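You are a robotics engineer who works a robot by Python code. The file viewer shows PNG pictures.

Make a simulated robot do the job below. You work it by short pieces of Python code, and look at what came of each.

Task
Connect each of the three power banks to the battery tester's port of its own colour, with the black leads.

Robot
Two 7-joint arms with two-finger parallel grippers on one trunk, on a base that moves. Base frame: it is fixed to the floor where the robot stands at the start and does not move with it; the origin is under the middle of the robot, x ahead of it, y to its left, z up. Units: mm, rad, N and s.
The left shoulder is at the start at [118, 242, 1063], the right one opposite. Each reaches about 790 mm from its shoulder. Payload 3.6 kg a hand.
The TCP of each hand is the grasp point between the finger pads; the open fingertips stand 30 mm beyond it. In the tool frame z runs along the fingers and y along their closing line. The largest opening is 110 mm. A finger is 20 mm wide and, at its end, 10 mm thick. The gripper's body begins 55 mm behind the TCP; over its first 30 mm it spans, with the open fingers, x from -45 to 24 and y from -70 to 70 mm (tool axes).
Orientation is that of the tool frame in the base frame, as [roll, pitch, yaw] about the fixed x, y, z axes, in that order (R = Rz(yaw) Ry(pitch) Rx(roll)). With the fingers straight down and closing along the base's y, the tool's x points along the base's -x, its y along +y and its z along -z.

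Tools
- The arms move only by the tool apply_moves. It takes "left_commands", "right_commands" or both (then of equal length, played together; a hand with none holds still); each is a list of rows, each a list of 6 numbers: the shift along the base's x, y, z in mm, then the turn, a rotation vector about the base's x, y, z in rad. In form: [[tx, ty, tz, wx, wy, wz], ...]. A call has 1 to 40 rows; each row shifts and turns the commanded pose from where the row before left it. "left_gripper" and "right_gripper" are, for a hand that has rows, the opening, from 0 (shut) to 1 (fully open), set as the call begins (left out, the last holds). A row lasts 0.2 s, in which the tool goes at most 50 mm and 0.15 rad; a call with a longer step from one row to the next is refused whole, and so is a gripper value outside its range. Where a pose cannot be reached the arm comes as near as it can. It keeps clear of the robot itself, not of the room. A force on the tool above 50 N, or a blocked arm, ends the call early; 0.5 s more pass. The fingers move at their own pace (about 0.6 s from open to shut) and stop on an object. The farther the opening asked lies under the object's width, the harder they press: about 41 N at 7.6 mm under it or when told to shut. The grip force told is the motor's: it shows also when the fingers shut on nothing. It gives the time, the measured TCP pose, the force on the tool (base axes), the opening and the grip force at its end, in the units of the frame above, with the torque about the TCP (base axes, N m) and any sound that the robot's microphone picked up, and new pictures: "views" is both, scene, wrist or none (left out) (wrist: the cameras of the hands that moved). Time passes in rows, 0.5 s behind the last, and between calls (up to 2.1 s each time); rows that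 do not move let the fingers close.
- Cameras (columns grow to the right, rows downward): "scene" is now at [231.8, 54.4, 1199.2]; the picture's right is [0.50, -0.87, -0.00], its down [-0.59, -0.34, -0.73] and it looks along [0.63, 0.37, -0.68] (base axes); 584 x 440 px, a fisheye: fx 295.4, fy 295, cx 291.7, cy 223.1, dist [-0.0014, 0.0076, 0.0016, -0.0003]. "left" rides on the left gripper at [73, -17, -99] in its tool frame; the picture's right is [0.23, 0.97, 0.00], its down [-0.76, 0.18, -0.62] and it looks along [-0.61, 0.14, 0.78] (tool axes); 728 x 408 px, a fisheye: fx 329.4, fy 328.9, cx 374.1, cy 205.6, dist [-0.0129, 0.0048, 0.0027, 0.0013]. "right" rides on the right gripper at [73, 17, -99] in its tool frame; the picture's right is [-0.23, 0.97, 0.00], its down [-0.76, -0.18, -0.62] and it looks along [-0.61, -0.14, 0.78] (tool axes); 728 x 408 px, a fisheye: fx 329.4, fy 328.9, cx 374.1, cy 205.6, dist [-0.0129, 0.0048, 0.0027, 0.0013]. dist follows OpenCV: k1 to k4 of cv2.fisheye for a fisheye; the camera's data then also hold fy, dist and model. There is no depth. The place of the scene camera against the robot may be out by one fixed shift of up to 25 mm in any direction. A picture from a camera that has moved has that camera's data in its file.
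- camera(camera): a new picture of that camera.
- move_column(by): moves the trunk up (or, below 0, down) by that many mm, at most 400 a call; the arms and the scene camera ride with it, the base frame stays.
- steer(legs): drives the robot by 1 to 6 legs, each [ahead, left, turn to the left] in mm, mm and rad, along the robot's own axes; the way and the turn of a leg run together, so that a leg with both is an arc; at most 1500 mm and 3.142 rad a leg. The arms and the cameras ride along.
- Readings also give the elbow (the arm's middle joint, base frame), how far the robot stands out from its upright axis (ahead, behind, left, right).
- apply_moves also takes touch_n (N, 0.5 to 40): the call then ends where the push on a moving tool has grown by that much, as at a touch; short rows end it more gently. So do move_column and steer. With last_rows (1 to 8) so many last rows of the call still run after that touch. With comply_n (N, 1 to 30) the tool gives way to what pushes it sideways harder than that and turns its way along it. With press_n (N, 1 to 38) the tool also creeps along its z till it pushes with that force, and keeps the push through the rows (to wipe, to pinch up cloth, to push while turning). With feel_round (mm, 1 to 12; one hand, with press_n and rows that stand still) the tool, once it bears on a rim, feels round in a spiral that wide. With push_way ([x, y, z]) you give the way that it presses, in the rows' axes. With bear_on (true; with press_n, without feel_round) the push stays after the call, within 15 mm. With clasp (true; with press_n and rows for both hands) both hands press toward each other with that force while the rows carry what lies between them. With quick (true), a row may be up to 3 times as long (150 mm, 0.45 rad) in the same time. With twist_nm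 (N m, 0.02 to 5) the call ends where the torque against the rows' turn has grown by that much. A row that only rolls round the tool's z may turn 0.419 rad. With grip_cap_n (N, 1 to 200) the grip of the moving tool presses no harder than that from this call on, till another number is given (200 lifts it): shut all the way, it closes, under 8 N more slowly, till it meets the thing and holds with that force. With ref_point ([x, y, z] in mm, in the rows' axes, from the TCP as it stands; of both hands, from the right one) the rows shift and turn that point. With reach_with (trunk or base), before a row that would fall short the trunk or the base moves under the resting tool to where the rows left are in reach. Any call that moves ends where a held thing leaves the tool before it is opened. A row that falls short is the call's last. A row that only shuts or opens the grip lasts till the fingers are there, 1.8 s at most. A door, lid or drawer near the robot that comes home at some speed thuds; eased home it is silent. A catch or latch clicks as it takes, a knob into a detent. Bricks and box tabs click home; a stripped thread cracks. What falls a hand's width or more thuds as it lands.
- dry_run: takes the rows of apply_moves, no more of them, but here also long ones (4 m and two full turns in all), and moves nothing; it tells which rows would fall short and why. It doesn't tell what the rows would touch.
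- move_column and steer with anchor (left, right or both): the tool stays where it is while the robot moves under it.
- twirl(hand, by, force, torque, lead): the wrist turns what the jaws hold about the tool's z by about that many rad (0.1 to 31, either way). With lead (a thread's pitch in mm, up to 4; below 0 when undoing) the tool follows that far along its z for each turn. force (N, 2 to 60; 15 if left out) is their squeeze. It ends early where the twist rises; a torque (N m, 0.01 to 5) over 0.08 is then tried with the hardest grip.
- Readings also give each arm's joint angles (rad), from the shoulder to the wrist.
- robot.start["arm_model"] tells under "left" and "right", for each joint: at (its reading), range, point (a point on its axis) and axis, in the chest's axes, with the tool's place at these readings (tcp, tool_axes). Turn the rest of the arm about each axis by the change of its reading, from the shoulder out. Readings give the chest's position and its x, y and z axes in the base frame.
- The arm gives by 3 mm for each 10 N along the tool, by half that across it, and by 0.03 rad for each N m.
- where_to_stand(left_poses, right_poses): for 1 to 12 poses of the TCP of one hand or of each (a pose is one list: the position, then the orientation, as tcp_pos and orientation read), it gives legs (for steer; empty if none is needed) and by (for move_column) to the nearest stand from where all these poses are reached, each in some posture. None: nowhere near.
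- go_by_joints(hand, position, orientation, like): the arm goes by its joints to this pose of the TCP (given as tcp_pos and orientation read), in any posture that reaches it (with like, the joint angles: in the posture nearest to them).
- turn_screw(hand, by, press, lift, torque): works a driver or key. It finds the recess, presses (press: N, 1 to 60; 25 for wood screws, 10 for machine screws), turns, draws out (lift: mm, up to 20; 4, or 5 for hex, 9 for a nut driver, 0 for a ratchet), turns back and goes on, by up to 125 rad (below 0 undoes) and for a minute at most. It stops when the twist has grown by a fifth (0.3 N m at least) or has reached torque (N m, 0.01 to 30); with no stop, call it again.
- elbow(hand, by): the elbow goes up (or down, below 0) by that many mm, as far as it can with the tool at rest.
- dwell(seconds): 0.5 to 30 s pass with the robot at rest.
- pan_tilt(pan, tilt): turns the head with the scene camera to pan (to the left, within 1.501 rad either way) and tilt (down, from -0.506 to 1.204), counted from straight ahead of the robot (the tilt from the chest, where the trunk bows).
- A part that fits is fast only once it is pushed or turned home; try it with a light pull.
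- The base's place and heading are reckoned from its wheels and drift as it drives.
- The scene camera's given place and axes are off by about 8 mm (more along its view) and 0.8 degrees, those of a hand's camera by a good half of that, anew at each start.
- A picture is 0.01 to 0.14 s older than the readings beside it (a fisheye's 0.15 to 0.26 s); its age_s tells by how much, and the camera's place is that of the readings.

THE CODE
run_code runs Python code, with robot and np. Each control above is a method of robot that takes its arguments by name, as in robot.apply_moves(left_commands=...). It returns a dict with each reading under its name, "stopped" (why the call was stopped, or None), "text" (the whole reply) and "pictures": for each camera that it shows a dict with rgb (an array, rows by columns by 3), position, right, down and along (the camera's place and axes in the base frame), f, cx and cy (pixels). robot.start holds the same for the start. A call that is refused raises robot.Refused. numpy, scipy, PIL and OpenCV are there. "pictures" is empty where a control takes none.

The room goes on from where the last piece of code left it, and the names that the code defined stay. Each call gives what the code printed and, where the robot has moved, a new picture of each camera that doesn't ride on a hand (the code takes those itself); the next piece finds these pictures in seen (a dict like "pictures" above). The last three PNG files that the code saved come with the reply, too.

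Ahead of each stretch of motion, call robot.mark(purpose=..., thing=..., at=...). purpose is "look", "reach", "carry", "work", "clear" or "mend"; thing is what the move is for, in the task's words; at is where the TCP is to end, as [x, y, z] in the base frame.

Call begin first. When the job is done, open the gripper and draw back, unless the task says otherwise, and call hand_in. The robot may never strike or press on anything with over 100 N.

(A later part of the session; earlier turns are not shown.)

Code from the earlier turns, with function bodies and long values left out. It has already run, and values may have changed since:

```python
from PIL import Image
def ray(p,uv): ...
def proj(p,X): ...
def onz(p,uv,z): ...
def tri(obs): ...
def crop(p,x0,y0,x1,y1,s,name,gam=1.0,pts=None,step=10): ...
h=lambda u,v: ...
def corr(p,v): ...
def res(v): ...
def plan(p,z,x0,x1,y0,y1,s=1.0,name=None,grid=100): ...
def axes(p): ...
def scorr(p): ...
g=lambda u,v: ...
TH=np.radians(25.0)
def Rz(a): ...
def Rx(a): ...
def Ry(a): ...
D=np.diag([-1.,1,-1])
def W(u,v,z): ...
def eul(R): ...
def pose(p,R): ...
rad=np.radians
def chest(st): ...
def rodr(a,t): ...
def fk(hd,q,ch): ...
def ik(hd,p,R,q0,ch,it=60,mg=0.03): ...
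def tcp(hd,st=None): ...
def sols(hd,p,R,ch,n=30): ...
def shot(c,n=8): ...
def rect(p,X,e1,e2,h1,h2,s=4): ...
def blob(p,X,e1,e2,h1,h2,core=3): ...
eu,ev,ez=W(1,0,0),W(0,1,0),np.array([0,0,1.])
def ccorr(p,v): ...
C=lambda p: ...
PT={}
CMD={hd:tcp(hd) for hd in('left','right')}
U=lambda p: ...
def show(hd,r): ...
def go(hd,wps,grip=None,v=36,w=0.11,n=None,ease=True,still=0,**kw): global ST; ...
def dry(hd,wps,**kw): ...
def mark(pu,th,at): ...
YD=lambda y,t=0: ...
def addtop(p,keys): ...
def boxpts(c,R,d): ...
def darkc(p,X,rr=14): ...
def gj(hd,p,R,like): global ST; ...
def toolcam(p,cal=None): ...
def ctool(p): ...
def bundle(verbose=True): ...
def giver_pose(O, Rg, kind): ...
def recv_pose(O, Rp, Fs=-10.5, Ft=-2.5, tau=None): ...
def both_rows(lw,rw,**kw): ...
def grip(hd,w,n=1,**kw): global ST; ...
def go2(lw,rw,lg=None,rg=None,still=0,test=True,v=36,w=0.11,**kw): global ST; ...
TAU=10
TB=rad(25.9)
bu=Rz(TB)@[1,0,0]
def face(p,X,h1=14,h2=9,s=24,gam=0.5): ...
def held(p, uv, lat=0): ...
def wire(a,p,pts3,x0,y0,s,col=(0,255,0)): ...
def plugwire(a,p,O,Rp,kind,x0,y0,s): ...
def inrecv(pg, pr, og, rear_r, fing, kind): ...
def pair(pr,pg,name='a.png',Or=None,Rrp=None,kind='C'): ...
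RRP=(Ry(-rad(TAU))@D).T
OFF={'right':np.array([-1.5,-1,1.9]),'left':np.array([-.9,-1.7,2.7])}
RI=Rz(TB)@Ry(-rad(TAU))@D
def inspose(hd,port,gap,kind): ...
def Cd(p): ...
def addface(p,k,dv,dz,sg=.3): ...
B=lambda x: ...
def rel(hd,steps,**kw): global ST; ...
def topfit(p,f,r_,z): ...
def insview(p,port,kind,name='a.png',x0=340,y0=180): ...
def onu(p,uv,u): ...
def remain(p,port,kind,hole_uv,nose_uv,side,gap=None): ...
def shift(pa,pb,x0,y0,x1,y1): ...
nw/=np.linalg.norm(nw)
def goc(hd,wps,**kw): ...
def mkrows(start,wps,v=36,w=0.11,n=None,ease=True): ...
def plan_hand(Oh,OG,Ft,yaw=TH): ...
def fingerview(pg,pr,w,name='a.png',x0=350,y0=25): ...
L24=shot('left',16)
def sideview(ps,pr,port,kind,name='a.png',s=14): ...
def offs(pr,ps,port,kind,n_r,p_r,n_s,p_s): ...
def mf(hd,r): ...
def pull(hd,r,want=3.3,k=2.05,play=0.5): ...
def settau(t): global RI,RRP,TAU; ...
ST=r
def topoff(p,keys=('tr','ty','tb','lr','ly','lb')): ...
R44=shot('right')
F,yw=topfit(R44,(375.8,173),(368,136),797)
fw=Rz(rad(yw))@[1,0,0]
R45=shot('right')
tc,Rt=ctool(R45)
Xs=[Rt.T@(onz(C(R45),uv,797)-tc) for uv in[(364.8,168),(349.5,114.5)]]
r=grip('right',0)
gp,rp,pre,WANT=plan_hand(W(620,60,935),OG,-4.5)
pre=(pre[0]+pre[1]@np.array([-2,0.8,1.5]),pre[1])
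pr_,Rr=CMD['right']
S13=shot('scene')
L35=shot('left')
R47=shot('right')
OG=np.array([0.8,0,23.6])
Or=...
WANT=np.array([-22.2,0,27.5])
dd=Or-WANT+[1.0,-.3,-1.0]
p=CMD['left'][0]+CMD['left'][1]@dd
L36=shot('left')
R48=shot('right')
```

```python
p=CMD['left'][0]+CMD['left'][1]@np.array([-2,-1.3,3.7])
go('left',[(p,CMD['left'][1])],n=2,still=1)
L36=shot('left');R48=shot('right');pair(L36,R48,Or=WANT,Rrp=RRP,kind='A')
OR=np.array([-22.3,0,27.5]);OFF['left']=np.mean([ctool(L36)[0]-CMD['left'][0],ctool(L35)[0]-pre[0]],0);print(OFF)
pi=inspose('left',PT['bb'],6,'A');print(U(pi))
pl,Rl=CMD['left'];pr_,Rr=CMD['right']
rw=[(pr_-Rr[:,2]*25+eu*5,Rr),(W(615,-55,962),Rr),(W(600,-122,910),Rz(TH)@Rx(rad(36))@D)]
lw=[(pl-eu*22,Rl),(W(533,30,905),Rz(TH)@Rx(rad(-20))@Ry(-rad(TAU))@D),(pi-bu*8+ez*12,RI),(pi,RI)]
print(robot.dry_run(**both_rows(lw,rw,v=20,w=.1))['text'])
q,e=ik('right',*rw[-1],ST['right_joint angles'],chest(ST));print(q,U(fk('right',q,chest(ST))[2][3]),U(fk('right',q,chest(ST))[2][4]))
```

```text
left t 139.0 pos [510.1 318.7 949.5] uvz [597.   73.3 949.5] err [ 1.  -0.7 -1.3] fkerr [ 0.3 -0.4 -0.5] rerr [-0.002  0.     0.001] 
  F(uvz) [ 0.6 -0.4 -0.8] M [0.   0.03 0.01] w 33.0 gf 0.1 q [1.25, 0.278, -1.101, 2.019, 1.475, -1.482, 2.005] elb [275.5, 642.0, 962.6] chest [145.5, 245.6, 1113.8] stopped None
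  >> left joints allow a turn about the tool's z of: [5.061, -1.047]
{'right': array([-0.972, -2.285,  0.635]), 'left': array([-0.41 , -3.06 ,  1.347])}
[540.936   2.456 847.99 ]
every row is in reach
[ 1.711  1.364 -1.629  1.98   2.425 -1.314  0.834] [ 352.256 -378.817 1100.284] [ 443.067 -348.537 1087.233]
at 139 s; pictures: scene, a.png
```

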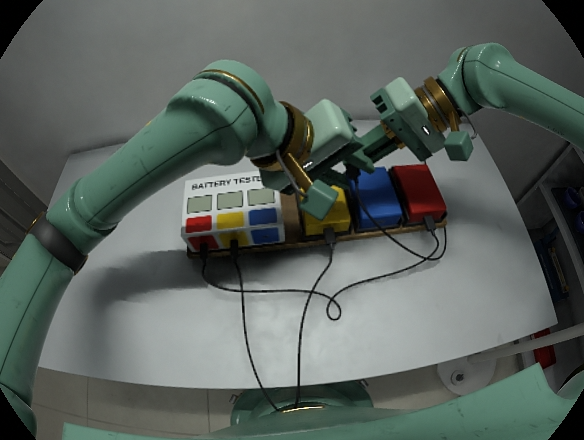

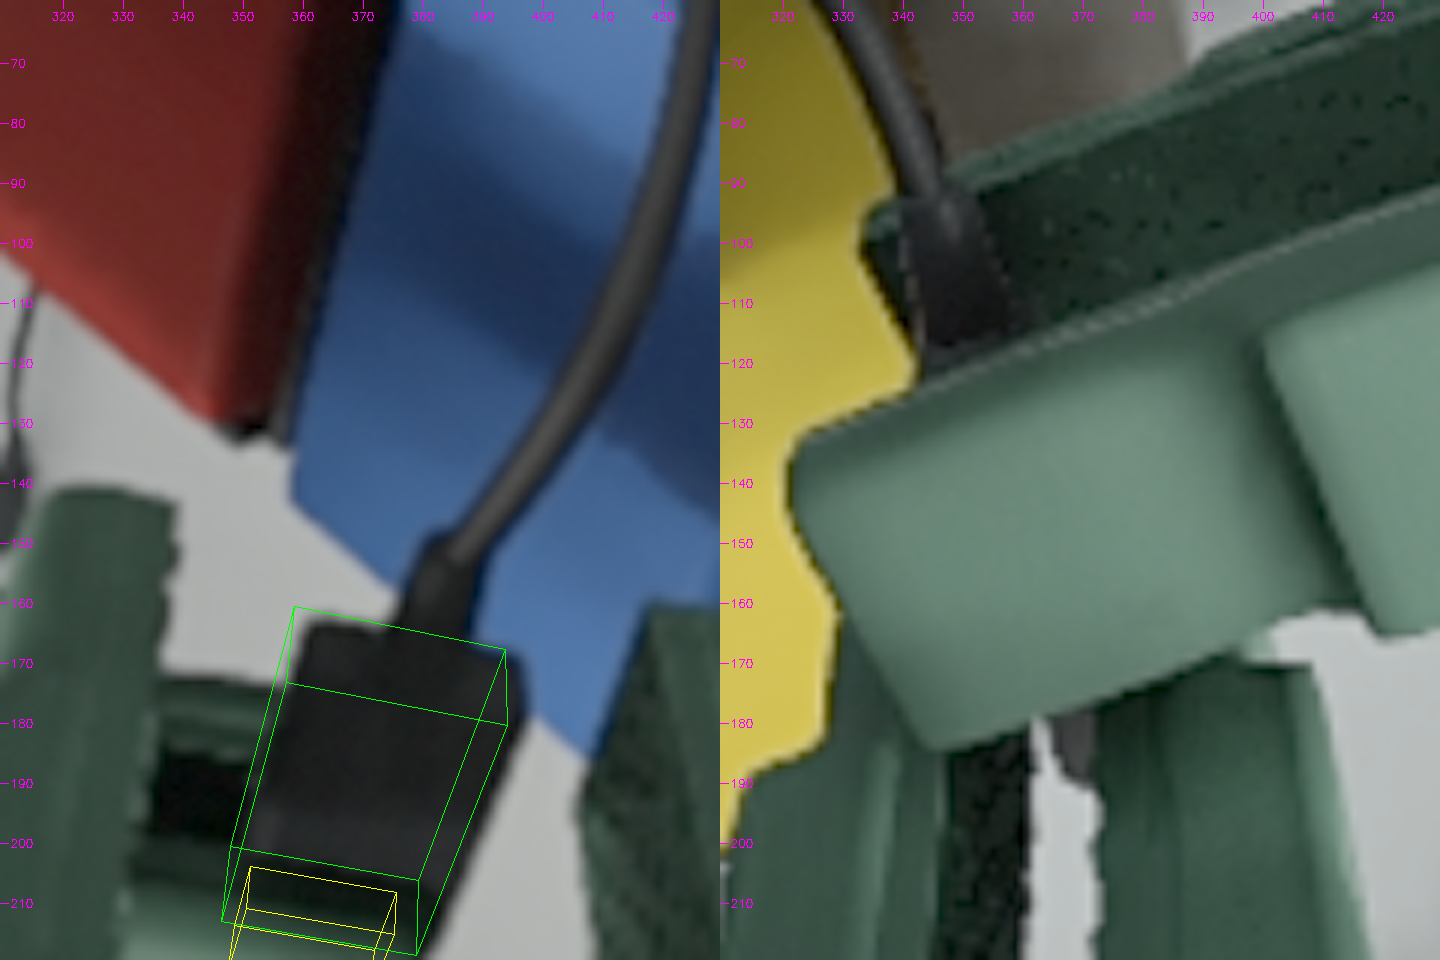

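```python
mark('carry','big plug of the right black lead',CMD['left'][0])
r=go('left',[(CMD['left'][0]+CMD['left'][1]@np.array([0,0.9,0]),CMD['left'][1])],n=1,grip=0,still=2);assert 13<r['left_width']<18 and r['left_gripper_force']>35
r=grip('right',22)
OR=np.array([-22.2,0,26.8])
pi=inspose('left',PT['bb'],6,'A')
pl,Rl=CMD['left'];pr_,Rr=CMD['right']
rw=[(pr_-Rr[:,2]*25+eu*8,Rr),(W(645,-50,960),Rz(TH+rad(7))@Rx(rad(40))@D),(W(640,-112,905),Rz(TH+rad(18))@Rx(rad(33))@D)]
q,e=ik('right',*rw[-1],ST['right_joint angles'],chest(ST));el=U(fk('right',q,chest(ST))[2][3]);print(q,el);assert el[1]>-362
lw=[(pl-eu*22,Rl),(W(533,30,905),Rz(TH)@Rx(rad(-20))@Ry(-rad(TAU))@D),(pi-bu*8+ez*12,RI),(pi,RI)]
mark('carry','big plug of the right black lead to the blue power bank',pi)
go2(lw,rw,v=20,w=.1,still=1)
L37=shot('left',16);R49=shot('right',16)
insview(L37,PT['bb'],'A',x0=335,y0=190);crop(R49,0,0,728,408,2,'c.png',0.7,step=50);sideview(R49,L37,PT['bb'],'A','b.png')
```

```text
left t 140.0 pos [508.8 319.4 949.7] uvz [596.1  74.4 949.7] err [-0.  -0.6 -0.5] fkerr [-0.5 -1.4 -0.3] rerr [0.002 0.003 0.001] 
  F(uvz) [-0.4  3.   0.3] M [0.06 0.05 0.01] w 16.0 gf 40.8 q [1.251, 0.278, -1.103, 2.021, 1.478, -1.485, 2.009] elb [275.5, 642.0, 962.6] chest [145.5, 245.6, 1113.8] stopped None
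  >> left_mean force: [-0.81, 2.14, -0.06]
  >> right_mean force: [1.57, -1.98, 1.45]
  >> left joints allow a turn about the tool's z of: [5.061, -1.047]
right t 140.6 pos [544.7 302.8 951.4] uvz [621.6  44.2 951.4] err [-1.1  0.7 -0.4] fkerr [-1.3 -1.1 -0.7] rerr [0.002 0.005 0.005] 
  F(uvz) [-0.6 -0.4  0.9] M [-0.   -0.01 -0.01] w 21.6 gf 0.1 q [1.749, 1.004, -1.599, 2.035, 2.285, -1.018, 1.121] elb [547.9, -105.1, 1100.7] chest [145.5, 245.6, 1113.8] stopped None
  >> left_mean force: [-0.16, 1.04, 0.31]
  >> right_mean force: [0.55, -0.93, 0.57]
  >> right joints allow a turn about the tool's z of: [2.443, -5.061]
[ 1.718  1.128 -1.614  1.715  2.56  -1.583  0.653] [ 419.408 -348.122 1096.232]
left t 143.2 pos [489.7 230.2 845.8] uvz [541.1   1.7 845.8] err [ 0.3 -0.7 -1.5] fkerr [-0.3 -1.2  0. ] rerr [ 0.002  0.004 -0.001] 
  F(uvz) [-0.5  1.   0.4] M [-0.    0.02  0.  ] w 16.0 gf 41.1 q [1.539, -0.288, -1.6, 1.482, 1.815, -1.993, 2.428] elb [364.6, 487.5, 1036.4] chest [145.7, 245.4, 1113.6] stopped None
  >> left joints allow a turn about the tool's z of: [5.585, -0.524]
  >> right joints allow a turn about the tool's z of: [2.793, -4.538]
right t 143.2 pos [626.6 167.9 905.3] uvz [ 638.9 -112.6  905.3] err [-0.8 -1.1  0.3] fkerr [-0.3 -1.1  0. ] rerr [ 0.004 -0.     0.002] 
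  F(uvz) [-0.6 -0.1  0.5] M [0.01 0.   0.  ] w 21.6 gf 0.1 q [1.716, 1.131, -1.611, 1.717, 2.56, -1.585, 0.651] elb [525.2, -136.6, 1095.4] chest [145.7, 245.4, 1113.6] stopped None
  >> left joints allow a turn about the tool's z of: [5.585, -0.524]
  >> right joints allow a turn about the tool's z of: [2.793, -4.538]
camoff [-0.295 -3.017  1.074] port-O [13.691 -0.005  0.406]
at 143 s; pictures: scene, a.png, c.png, b.png
```

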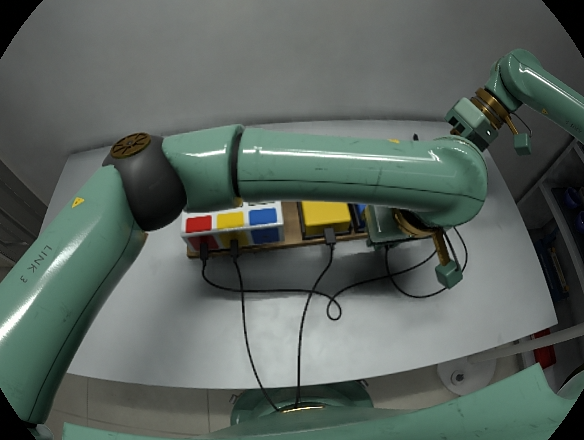

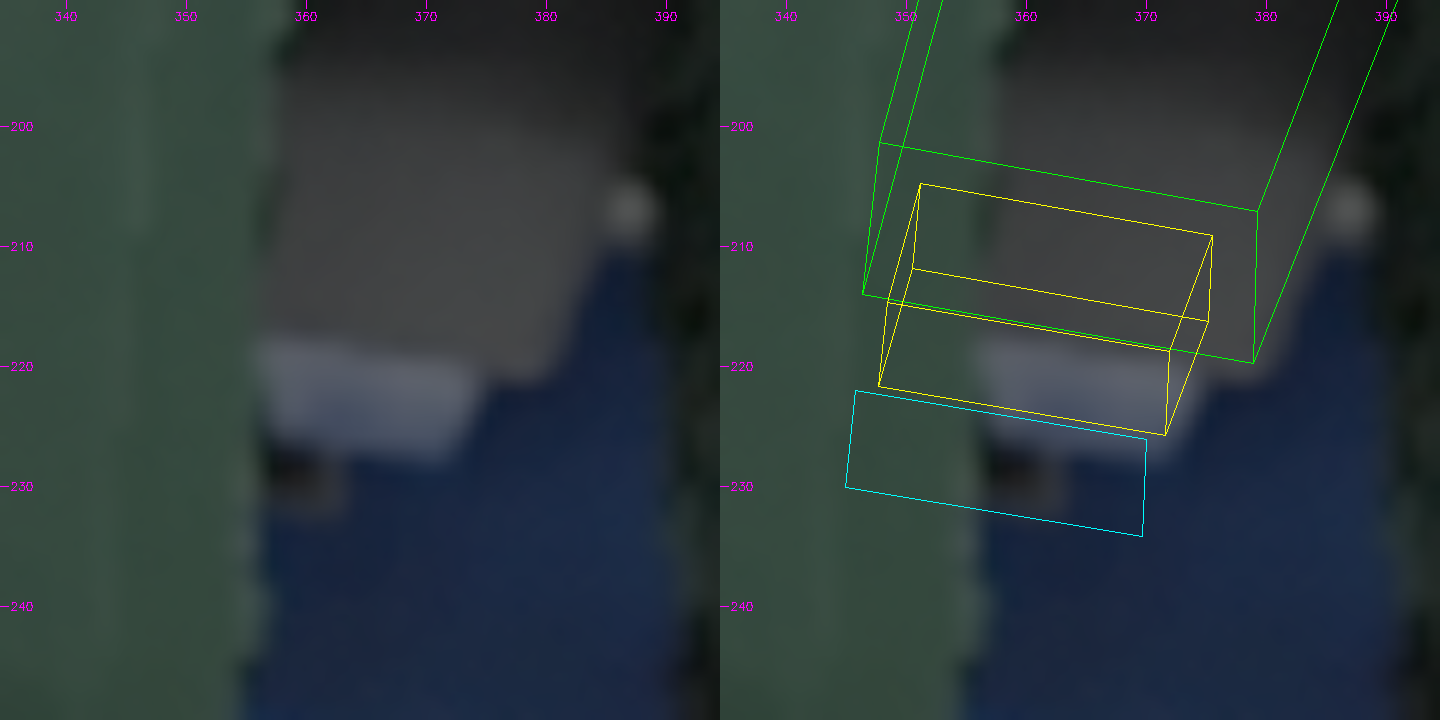

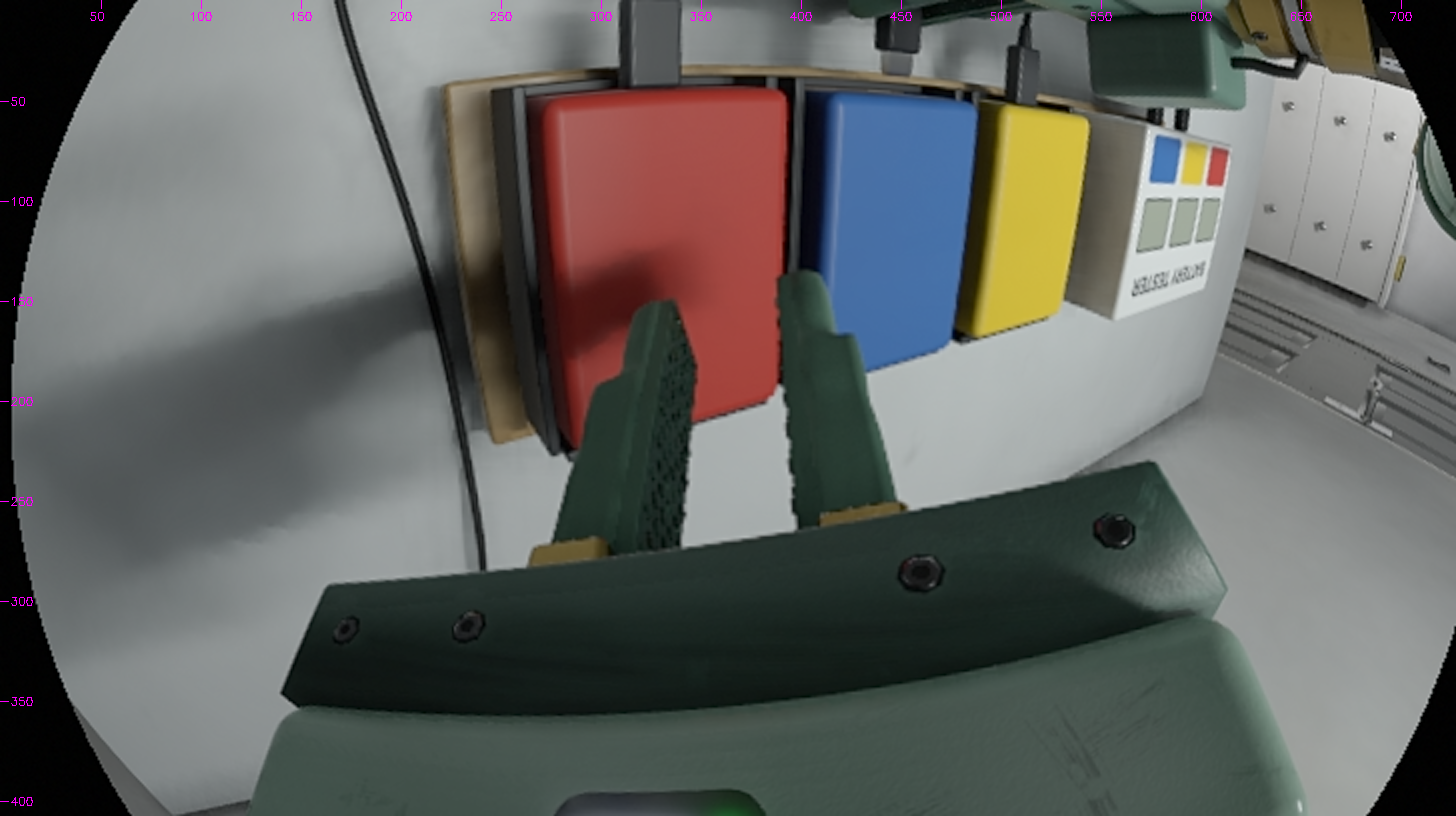

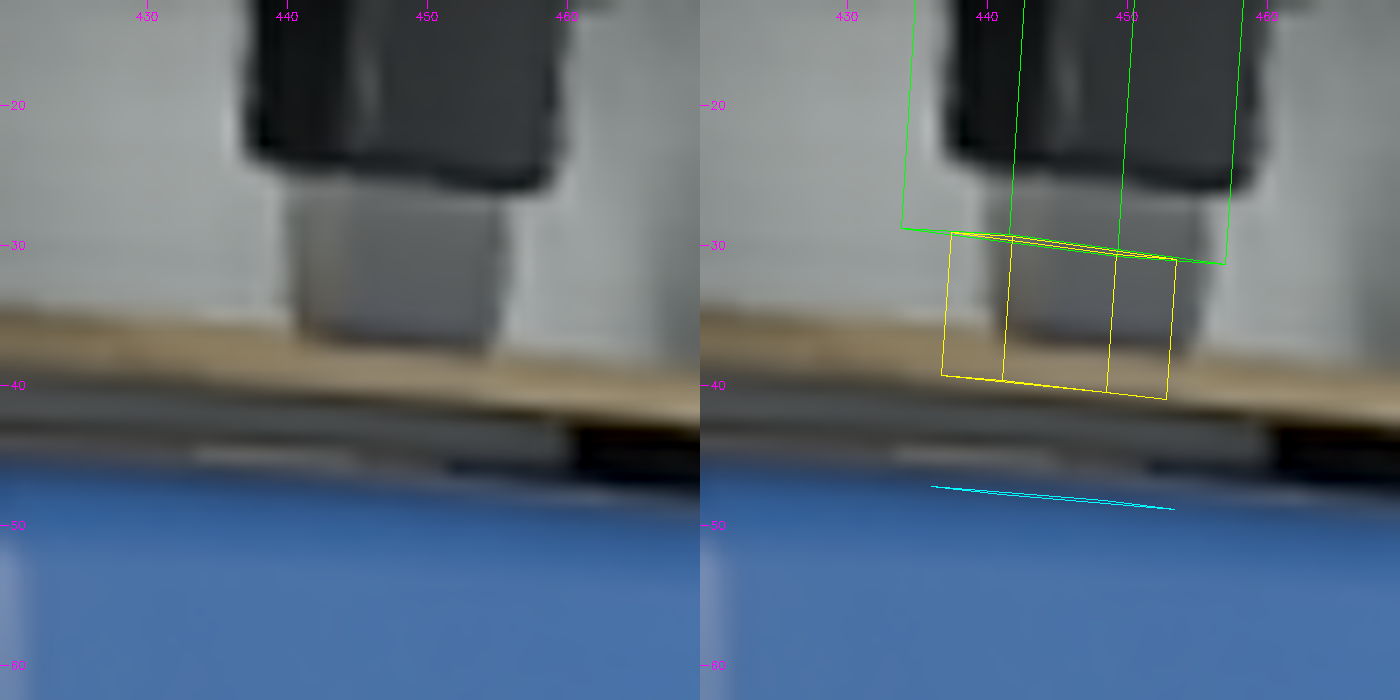

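```python
d=offs(L37,R49,PT['bb'],'A',(.4,2.7),(-8.1,-2.9),(2.8,-3.0),(-5.3,-2.6))
mark('work','big plug into the blue power bank',CMD['left'][0]+Rz(TB)@(d+[8.5,0,0]))
r=rel('left',[(0.8,d[1]*.5,d[2]*.5),(1.2,d[1]*.5,d[2]*.5),(d[0]-4.8,0,0),(0,0,0),(0,0,0)])
L38=shot('left',12);R50=shot('right',12);insview(L38,PT['bb'],'A',x0=335,y0=190);sideview(R50,L38,PT['bb'],'A','b.png')
Image.fromarray(np.hstack([crop(L36,335,135,410,235,6,None,0.5),crop(L38,335,135,410,235,6,None,0.5),crop(L24,335,135,410,235,6,None,0.5)])).save('c.png')
```

```text
tip to slot [ 6.964 -4.517 -3.064] res [-0.046 -0.077  0.155  0.091]
left t 144.3 pos [495.8 229.  844.8] uvz [546.1  -2.  844.8] err [0.7 0.3 0.5] fkerr [ 0.  -0.4  1. ] rerr [ 0.     0.003 -0.001] 
  F(uvz) [ 1.1 -0.9 -0.1] M [-0.   -0.01  0.02] w 16.0 gf 41.0 q [1.532, -0.3, -1.597, 1.447, 1.803, -1.986, 2.4] elb [362.0, 486.7, 1032.6] chest [145.7, 245.5, 1113.6] stopped None
  >> left_mean force: [0.09, -0.19, -0.29]
  >> right_mean force: [-0.23, -0.03, 0.01]
  >> left joints allow a turn about the tool's z of: [5.411, -0.698]
  moved [ 4.963 -3.744 -1.   ]
camoff [-0.038 -1.505  1.693] port-O [8.57  3.241 2.773]
at 144 s; pictures: scene, a.png, b.png, c.png
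```

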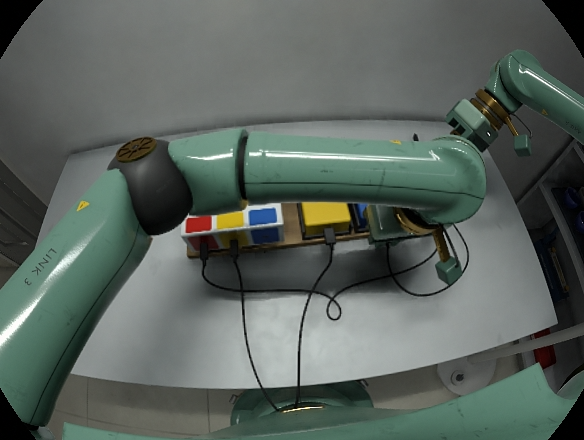

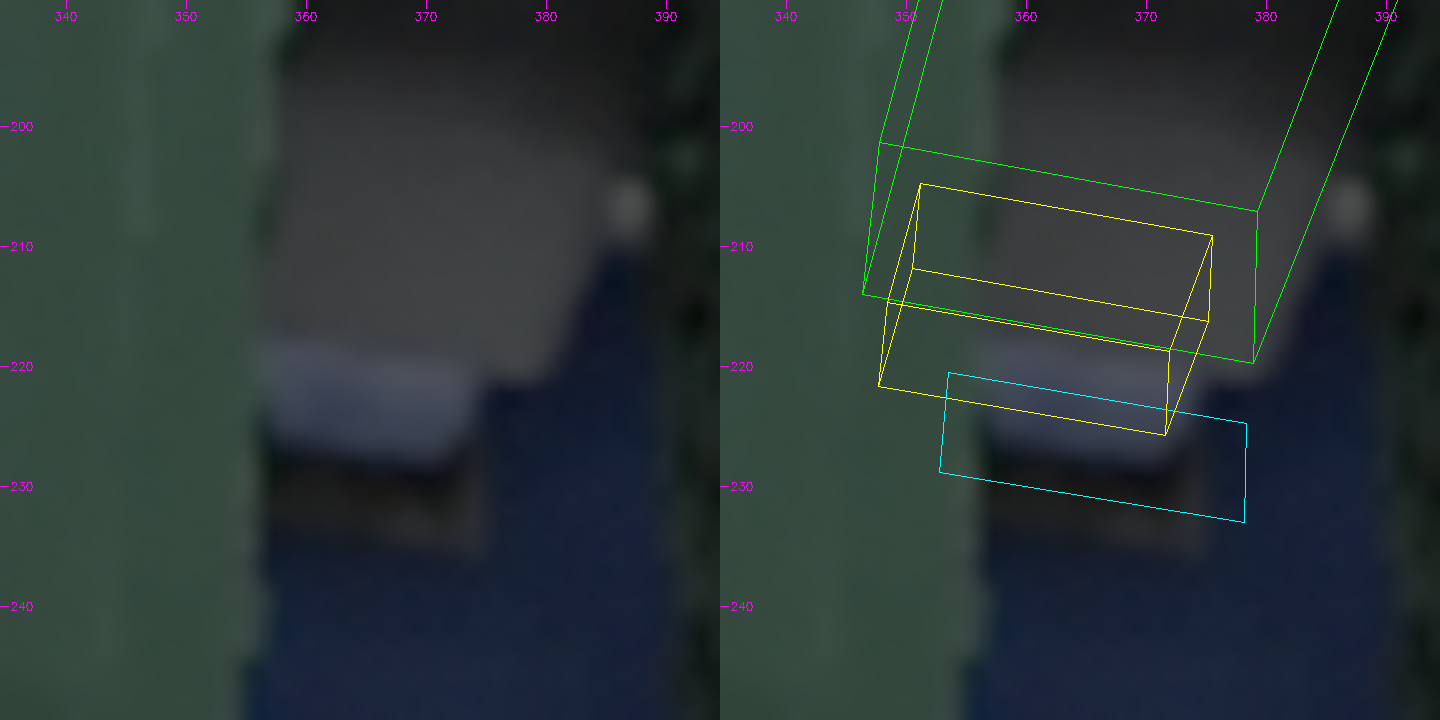

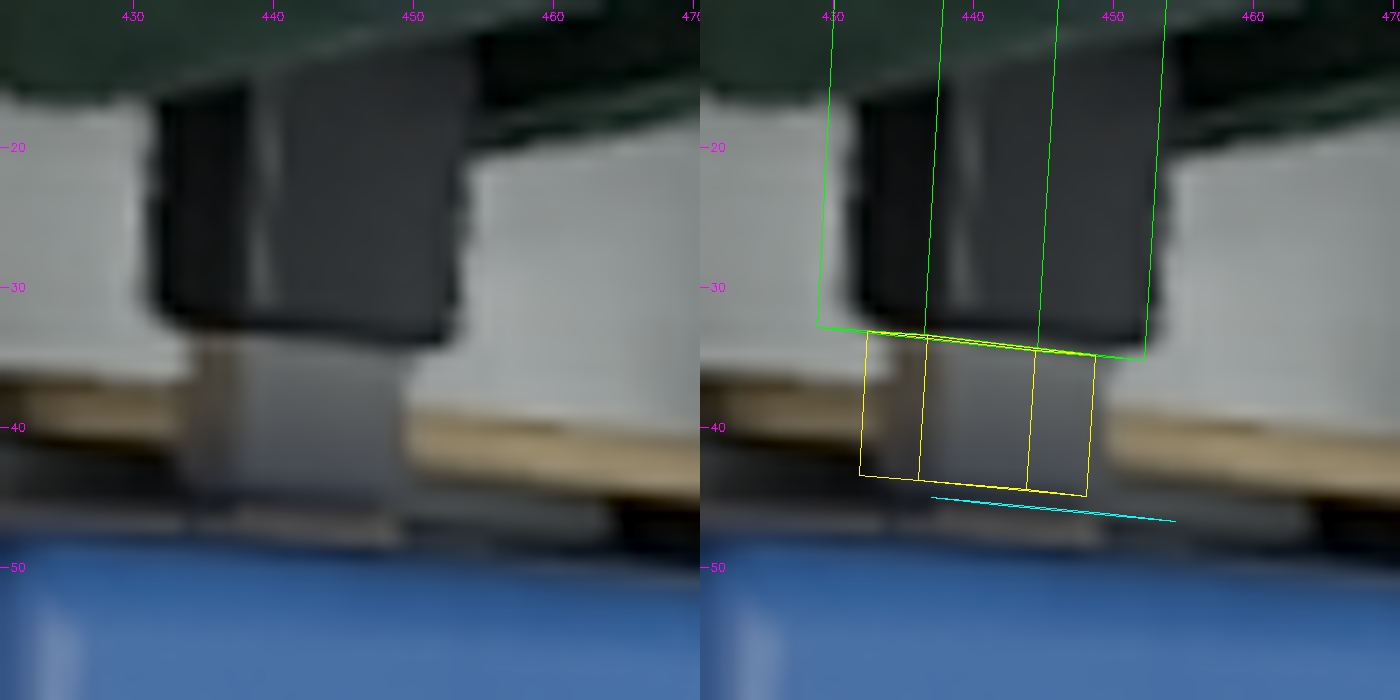

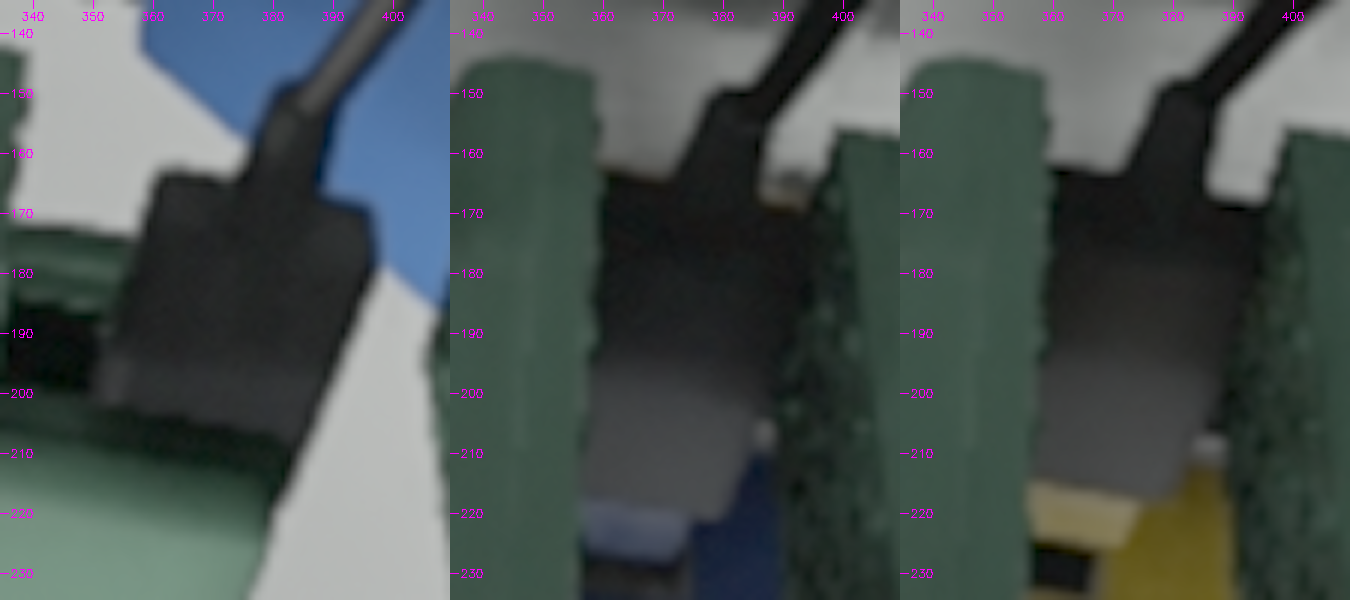

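```python
r=rel('left',[(0.3,0.55,1.4),(0.7,0,0),(0,0,0),(0,0,0)])
L39=shot('left',12);R51=shot('right',12);insview(L39,PT['bb'],'A',x0=335,y0=190);sideview(R51,L39,PT['bb'],'A','b.png')
```

```text
left t 145.2 pos [496.6 230.5 846.2] uvz [547.5  -1.  846.2] err [0.8 0.9 0.5] fkerr [-0.9 -0.8  0.1] rerr [ 0.001  0.001 -0.001] 
  F(uvz) [-0.8  0.7  0.2] M [ 0.   -0.02  0.03] w 16.0 gf 40.9 q [1.534, -0.298, -1.597, 1.45, 1.805, -1.986, 2.402] elb [360.2, 486.3, 1034.6] chest [145.6, 245.5, 1113.6] stopped None
  >> left_mean force: [-0.01, -0.23, 0.56]
  >> right_mean force: [-0.25, -0.47, 0.16]
  >> left joints allow a turn about the tool's z of: [5.411, -0.698]
  moved [1.375 1.    1.4  ]
camoff [-1.677 -1.153  0.537] port-O [8.9   1.689 2.541]
at 145 s; pictures: scene, a.png, b.png
```

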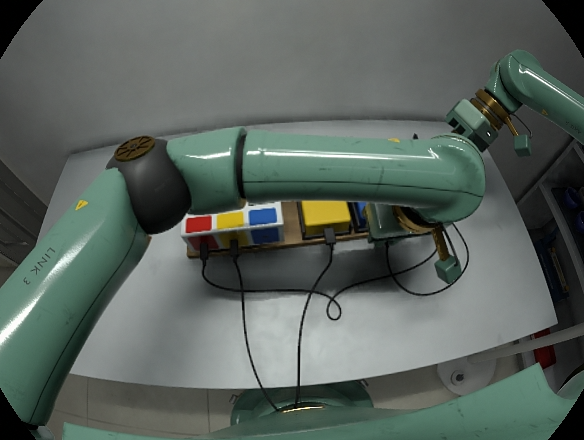

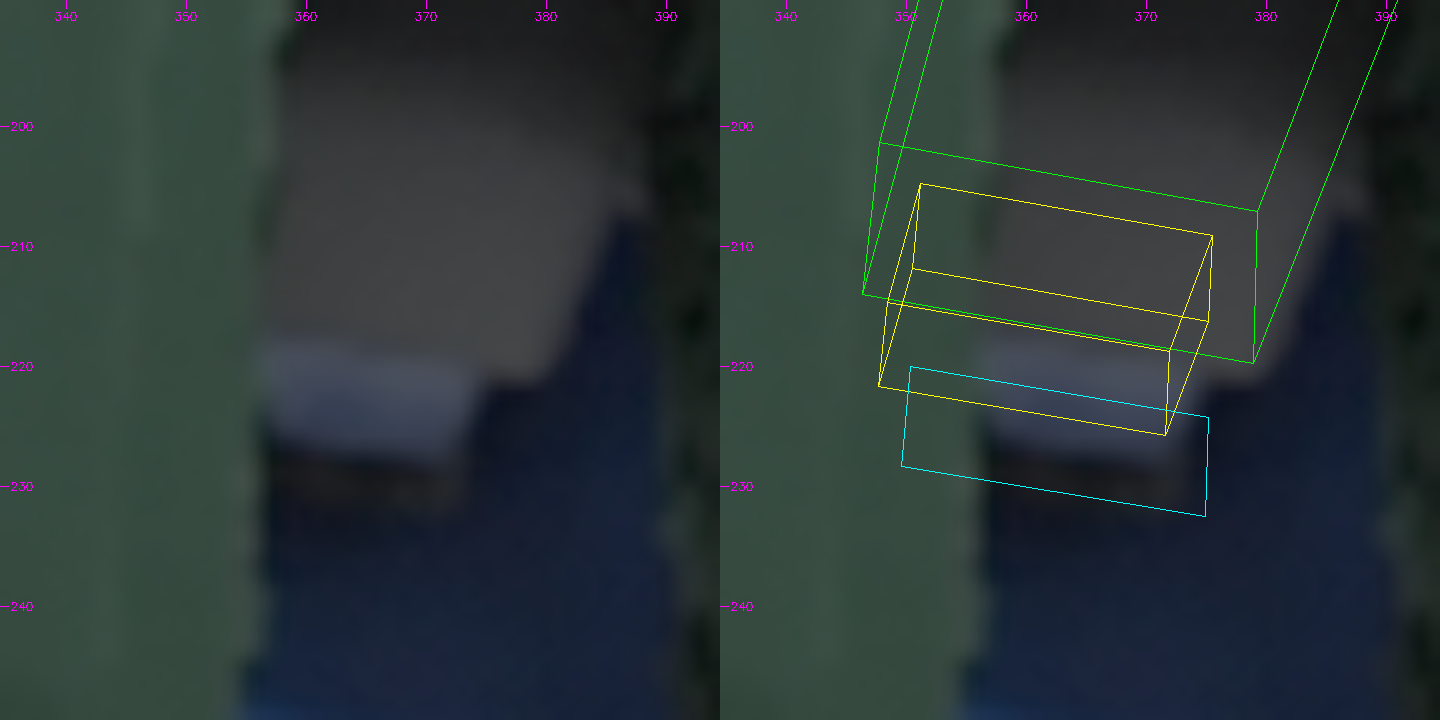

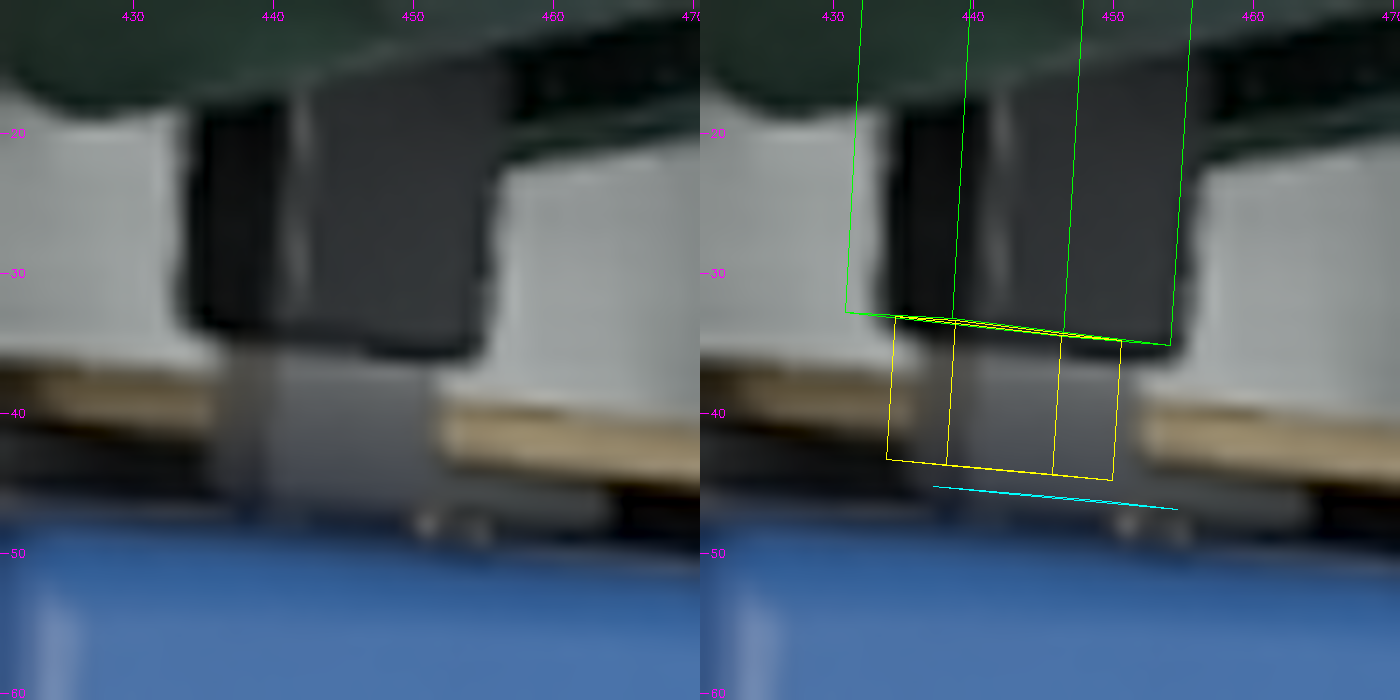

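```python
s0=tcp('left')[0]
r=rel('left',[(0.2,-0.35,0.5),(1.4,0,0),(1.5,0,0),(1.5,0,0),(0,0,0),(0,0,0)]);f_=mf('left',r);print(f_)
L40=shot('left',8);R52=shot('right',8);sh=shift(R51,R52,428,16,460,40);print(sh)
insview(L40,PT['bb'],'A','c.png',x0=335,y0=190)
if sh[1]>2.3:
    r=rel('left',[(1,f_[1]*.2,f_[2]*.2)]+[(1.65,0,0)]*6+[(0,0,0)]*2,touch_n=16);print(mf('left',r),B(tcp('left')[0]-s0))
    L40=shot('left',8);R52=shot('right',8)
insview(L40,PT['bb'],'A',x0=335,y0=190);sideview(R52,L40,PT['bb'],'A','b.png')
```

```text
left t 146.5 pos [499.7 229.6 846. ] uvz [549.9  -3.1 846. ] err [-0.4 -1.7 -0.2] fkerr [-1.7 -1.4 -0.1] rerr [-0.     0.008 -0.001] 
  F(uvz) [-4.5  2.1 -0.8] M [0.05 0.16 0.05] w 16.0 gf 40.9 q [1.534, -0.3, -1.592, 1.431, 1.808, -1.984, 2.384] elb [363.7, 483.6, 1033.1] chest [145.2, 245.4, 1113.6] stopped None
  >> left_mean force: [-4.42, -0.16, 0.3]
  >> right_mean force: [0.0, 0.12, -0.01]
  >> left joints allow a turn about the tool's z of: [5.411, -0.698]
  moved [ 2.396 -2.164 -0.2  ]
[-4.046  1.787  0.3  ]
[-1.186  2.684]
camoff [-2.474 -3.478  1.268] port-O [6.165 3.693 1.464]
left t 148.5 pos [505.9 232.7 845.2] uvz [556.8  -2.9 845.2] err [-3.8 -3.7 -1. ] fkerr [-6.  -3.7  0.9] rerr [-0.003  0.017 -0.003] 
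  F(uvz) [-13.6   3.2  -0.3] M [0.05 0.27 0.06] w 16.0 gf 41.2 q [1.531, -0.298, -1.581, 1.403, 1.81, -1.979, 2.347] elb [359.2, 484.1, 1034.8] chest [143.9, 245.0, 1114.5] stopped None
  >> left_mean force: [-13.28, -2.94, -0.03]
  >> right_mean force: [0.31, -0.6, 0.01]
  >> left joints allow a turn about the tool's z of: [5.411, -0.698]
  >> heard: snap
  moved [ 6.931  0.08  -0.8  ]
[-13.23    3.156  -0.03 ] [ 9.327 -2.083 -1.   ]
camoff [-6.536 -5.411  1.734] port-O [-0.037  3.38   1.167]
at 149 s; pictures: scene, c.png, a.png, b.png
```

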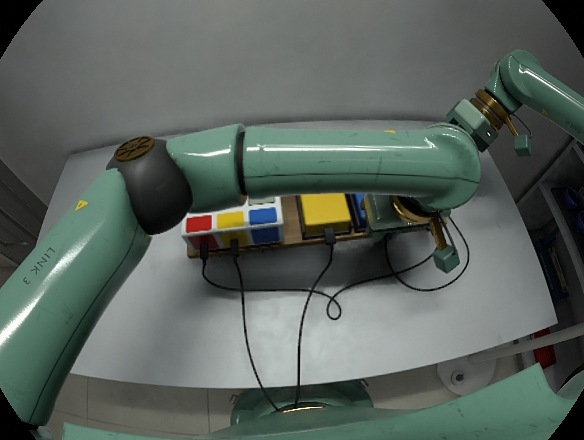

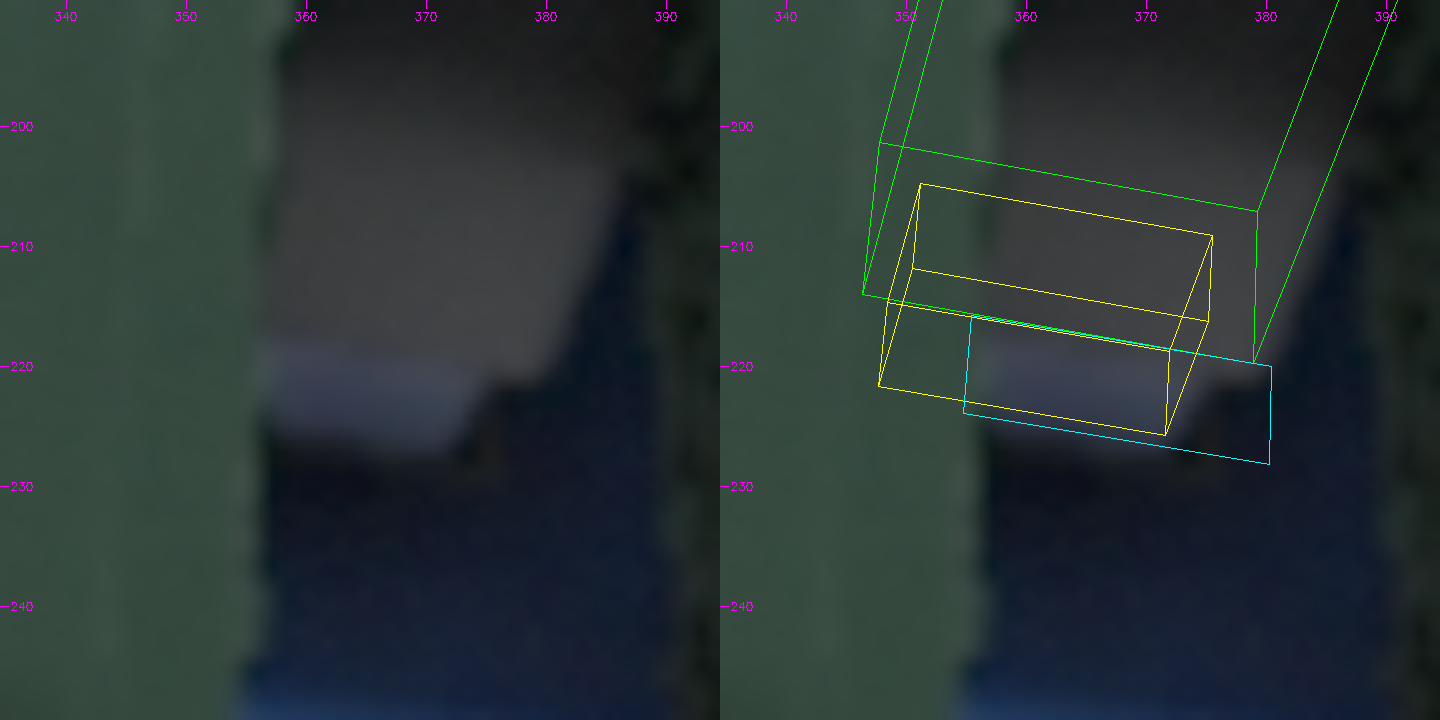

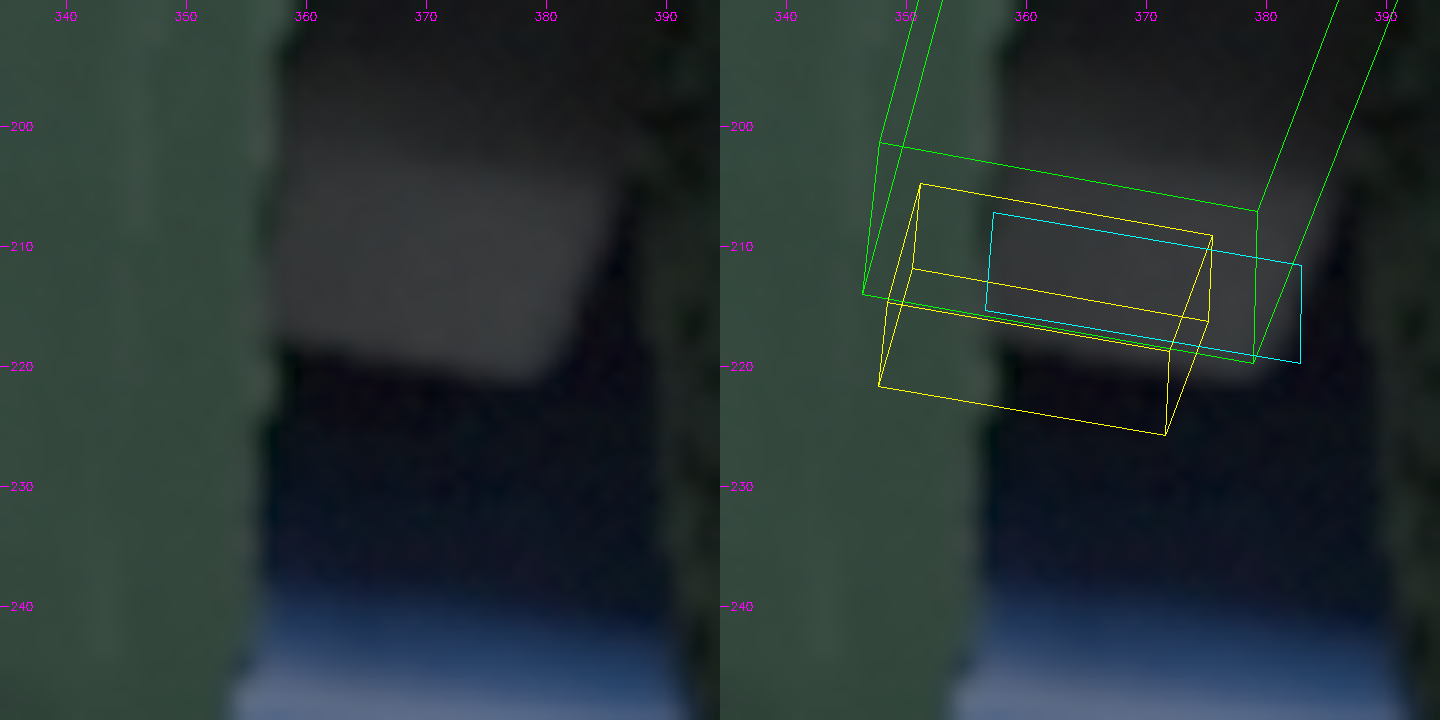

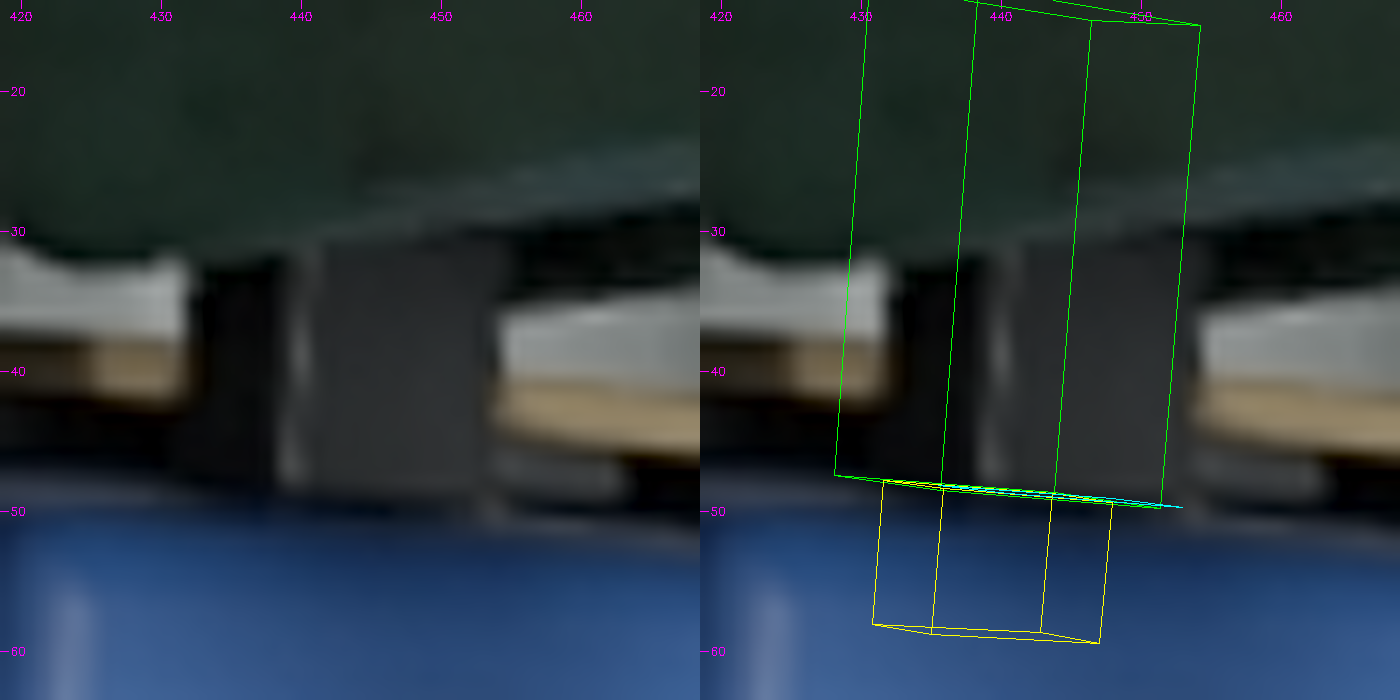

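```python
mark('work','big plug in the blue power bank, light pull',tcp('left')[0]-bu)
r=pull('left',r)
L41=shot('left',8);R53=shot('right',8);S14=shot('scene');insview(L41,PT['bb'],'A',x0=335,y0=190);sideview(R53,L41,PT['bb'],'A','b.png')
crop(S14,380,110,460,170,12,'c.png',0.7)
print(U(onz(C(S14),(415,138),786)),U(onz(C(R49),h(483,570),783)),U(onz(C(R49),h(460,410),783)))
```

```text
left t 150.0 pos [503.8 233.  845.9] uvz [555.1  -1.7 845.9] err [ 1.8  0.3 -0.3] fkerr [ 1.6  1.6 -1.5] rerr [ 0.002  0.    -0.002] 
  F(uvz) [ 3.6 -1.8 -0.6] M [-0.01 -0.03 -0.06] w 16.0 gf 40.9 q [1.536, -0.293, -1.592, 1.429, 1.796, -1.979, 2.372] elb [364.3, 484.2, 1036.9] chest [146.4, 245.9, 1112.6] stopped None
  >> left_mean force: [4.04, -0.2, 0.02]
  >> right_mean force: [0.14, -0.01, -0.22]
  >> left joints allow a turn about the tool's z of: [5.411, -0.698]
  moved [-1.758  1.187  0.7  ]
pull force [ 3.547 -1.945  0.02 ]
camoff [ 0.411 -0.641  0.058] port-O [-0.192  2.211  2.397]
[ 811.003 -168.995  786.   ] [ 766.968 -157.873  783.   ] [ 690.409 -152.68   783.   ]
at 150 s; pictures: scene, a.png, b.png, c.png
```

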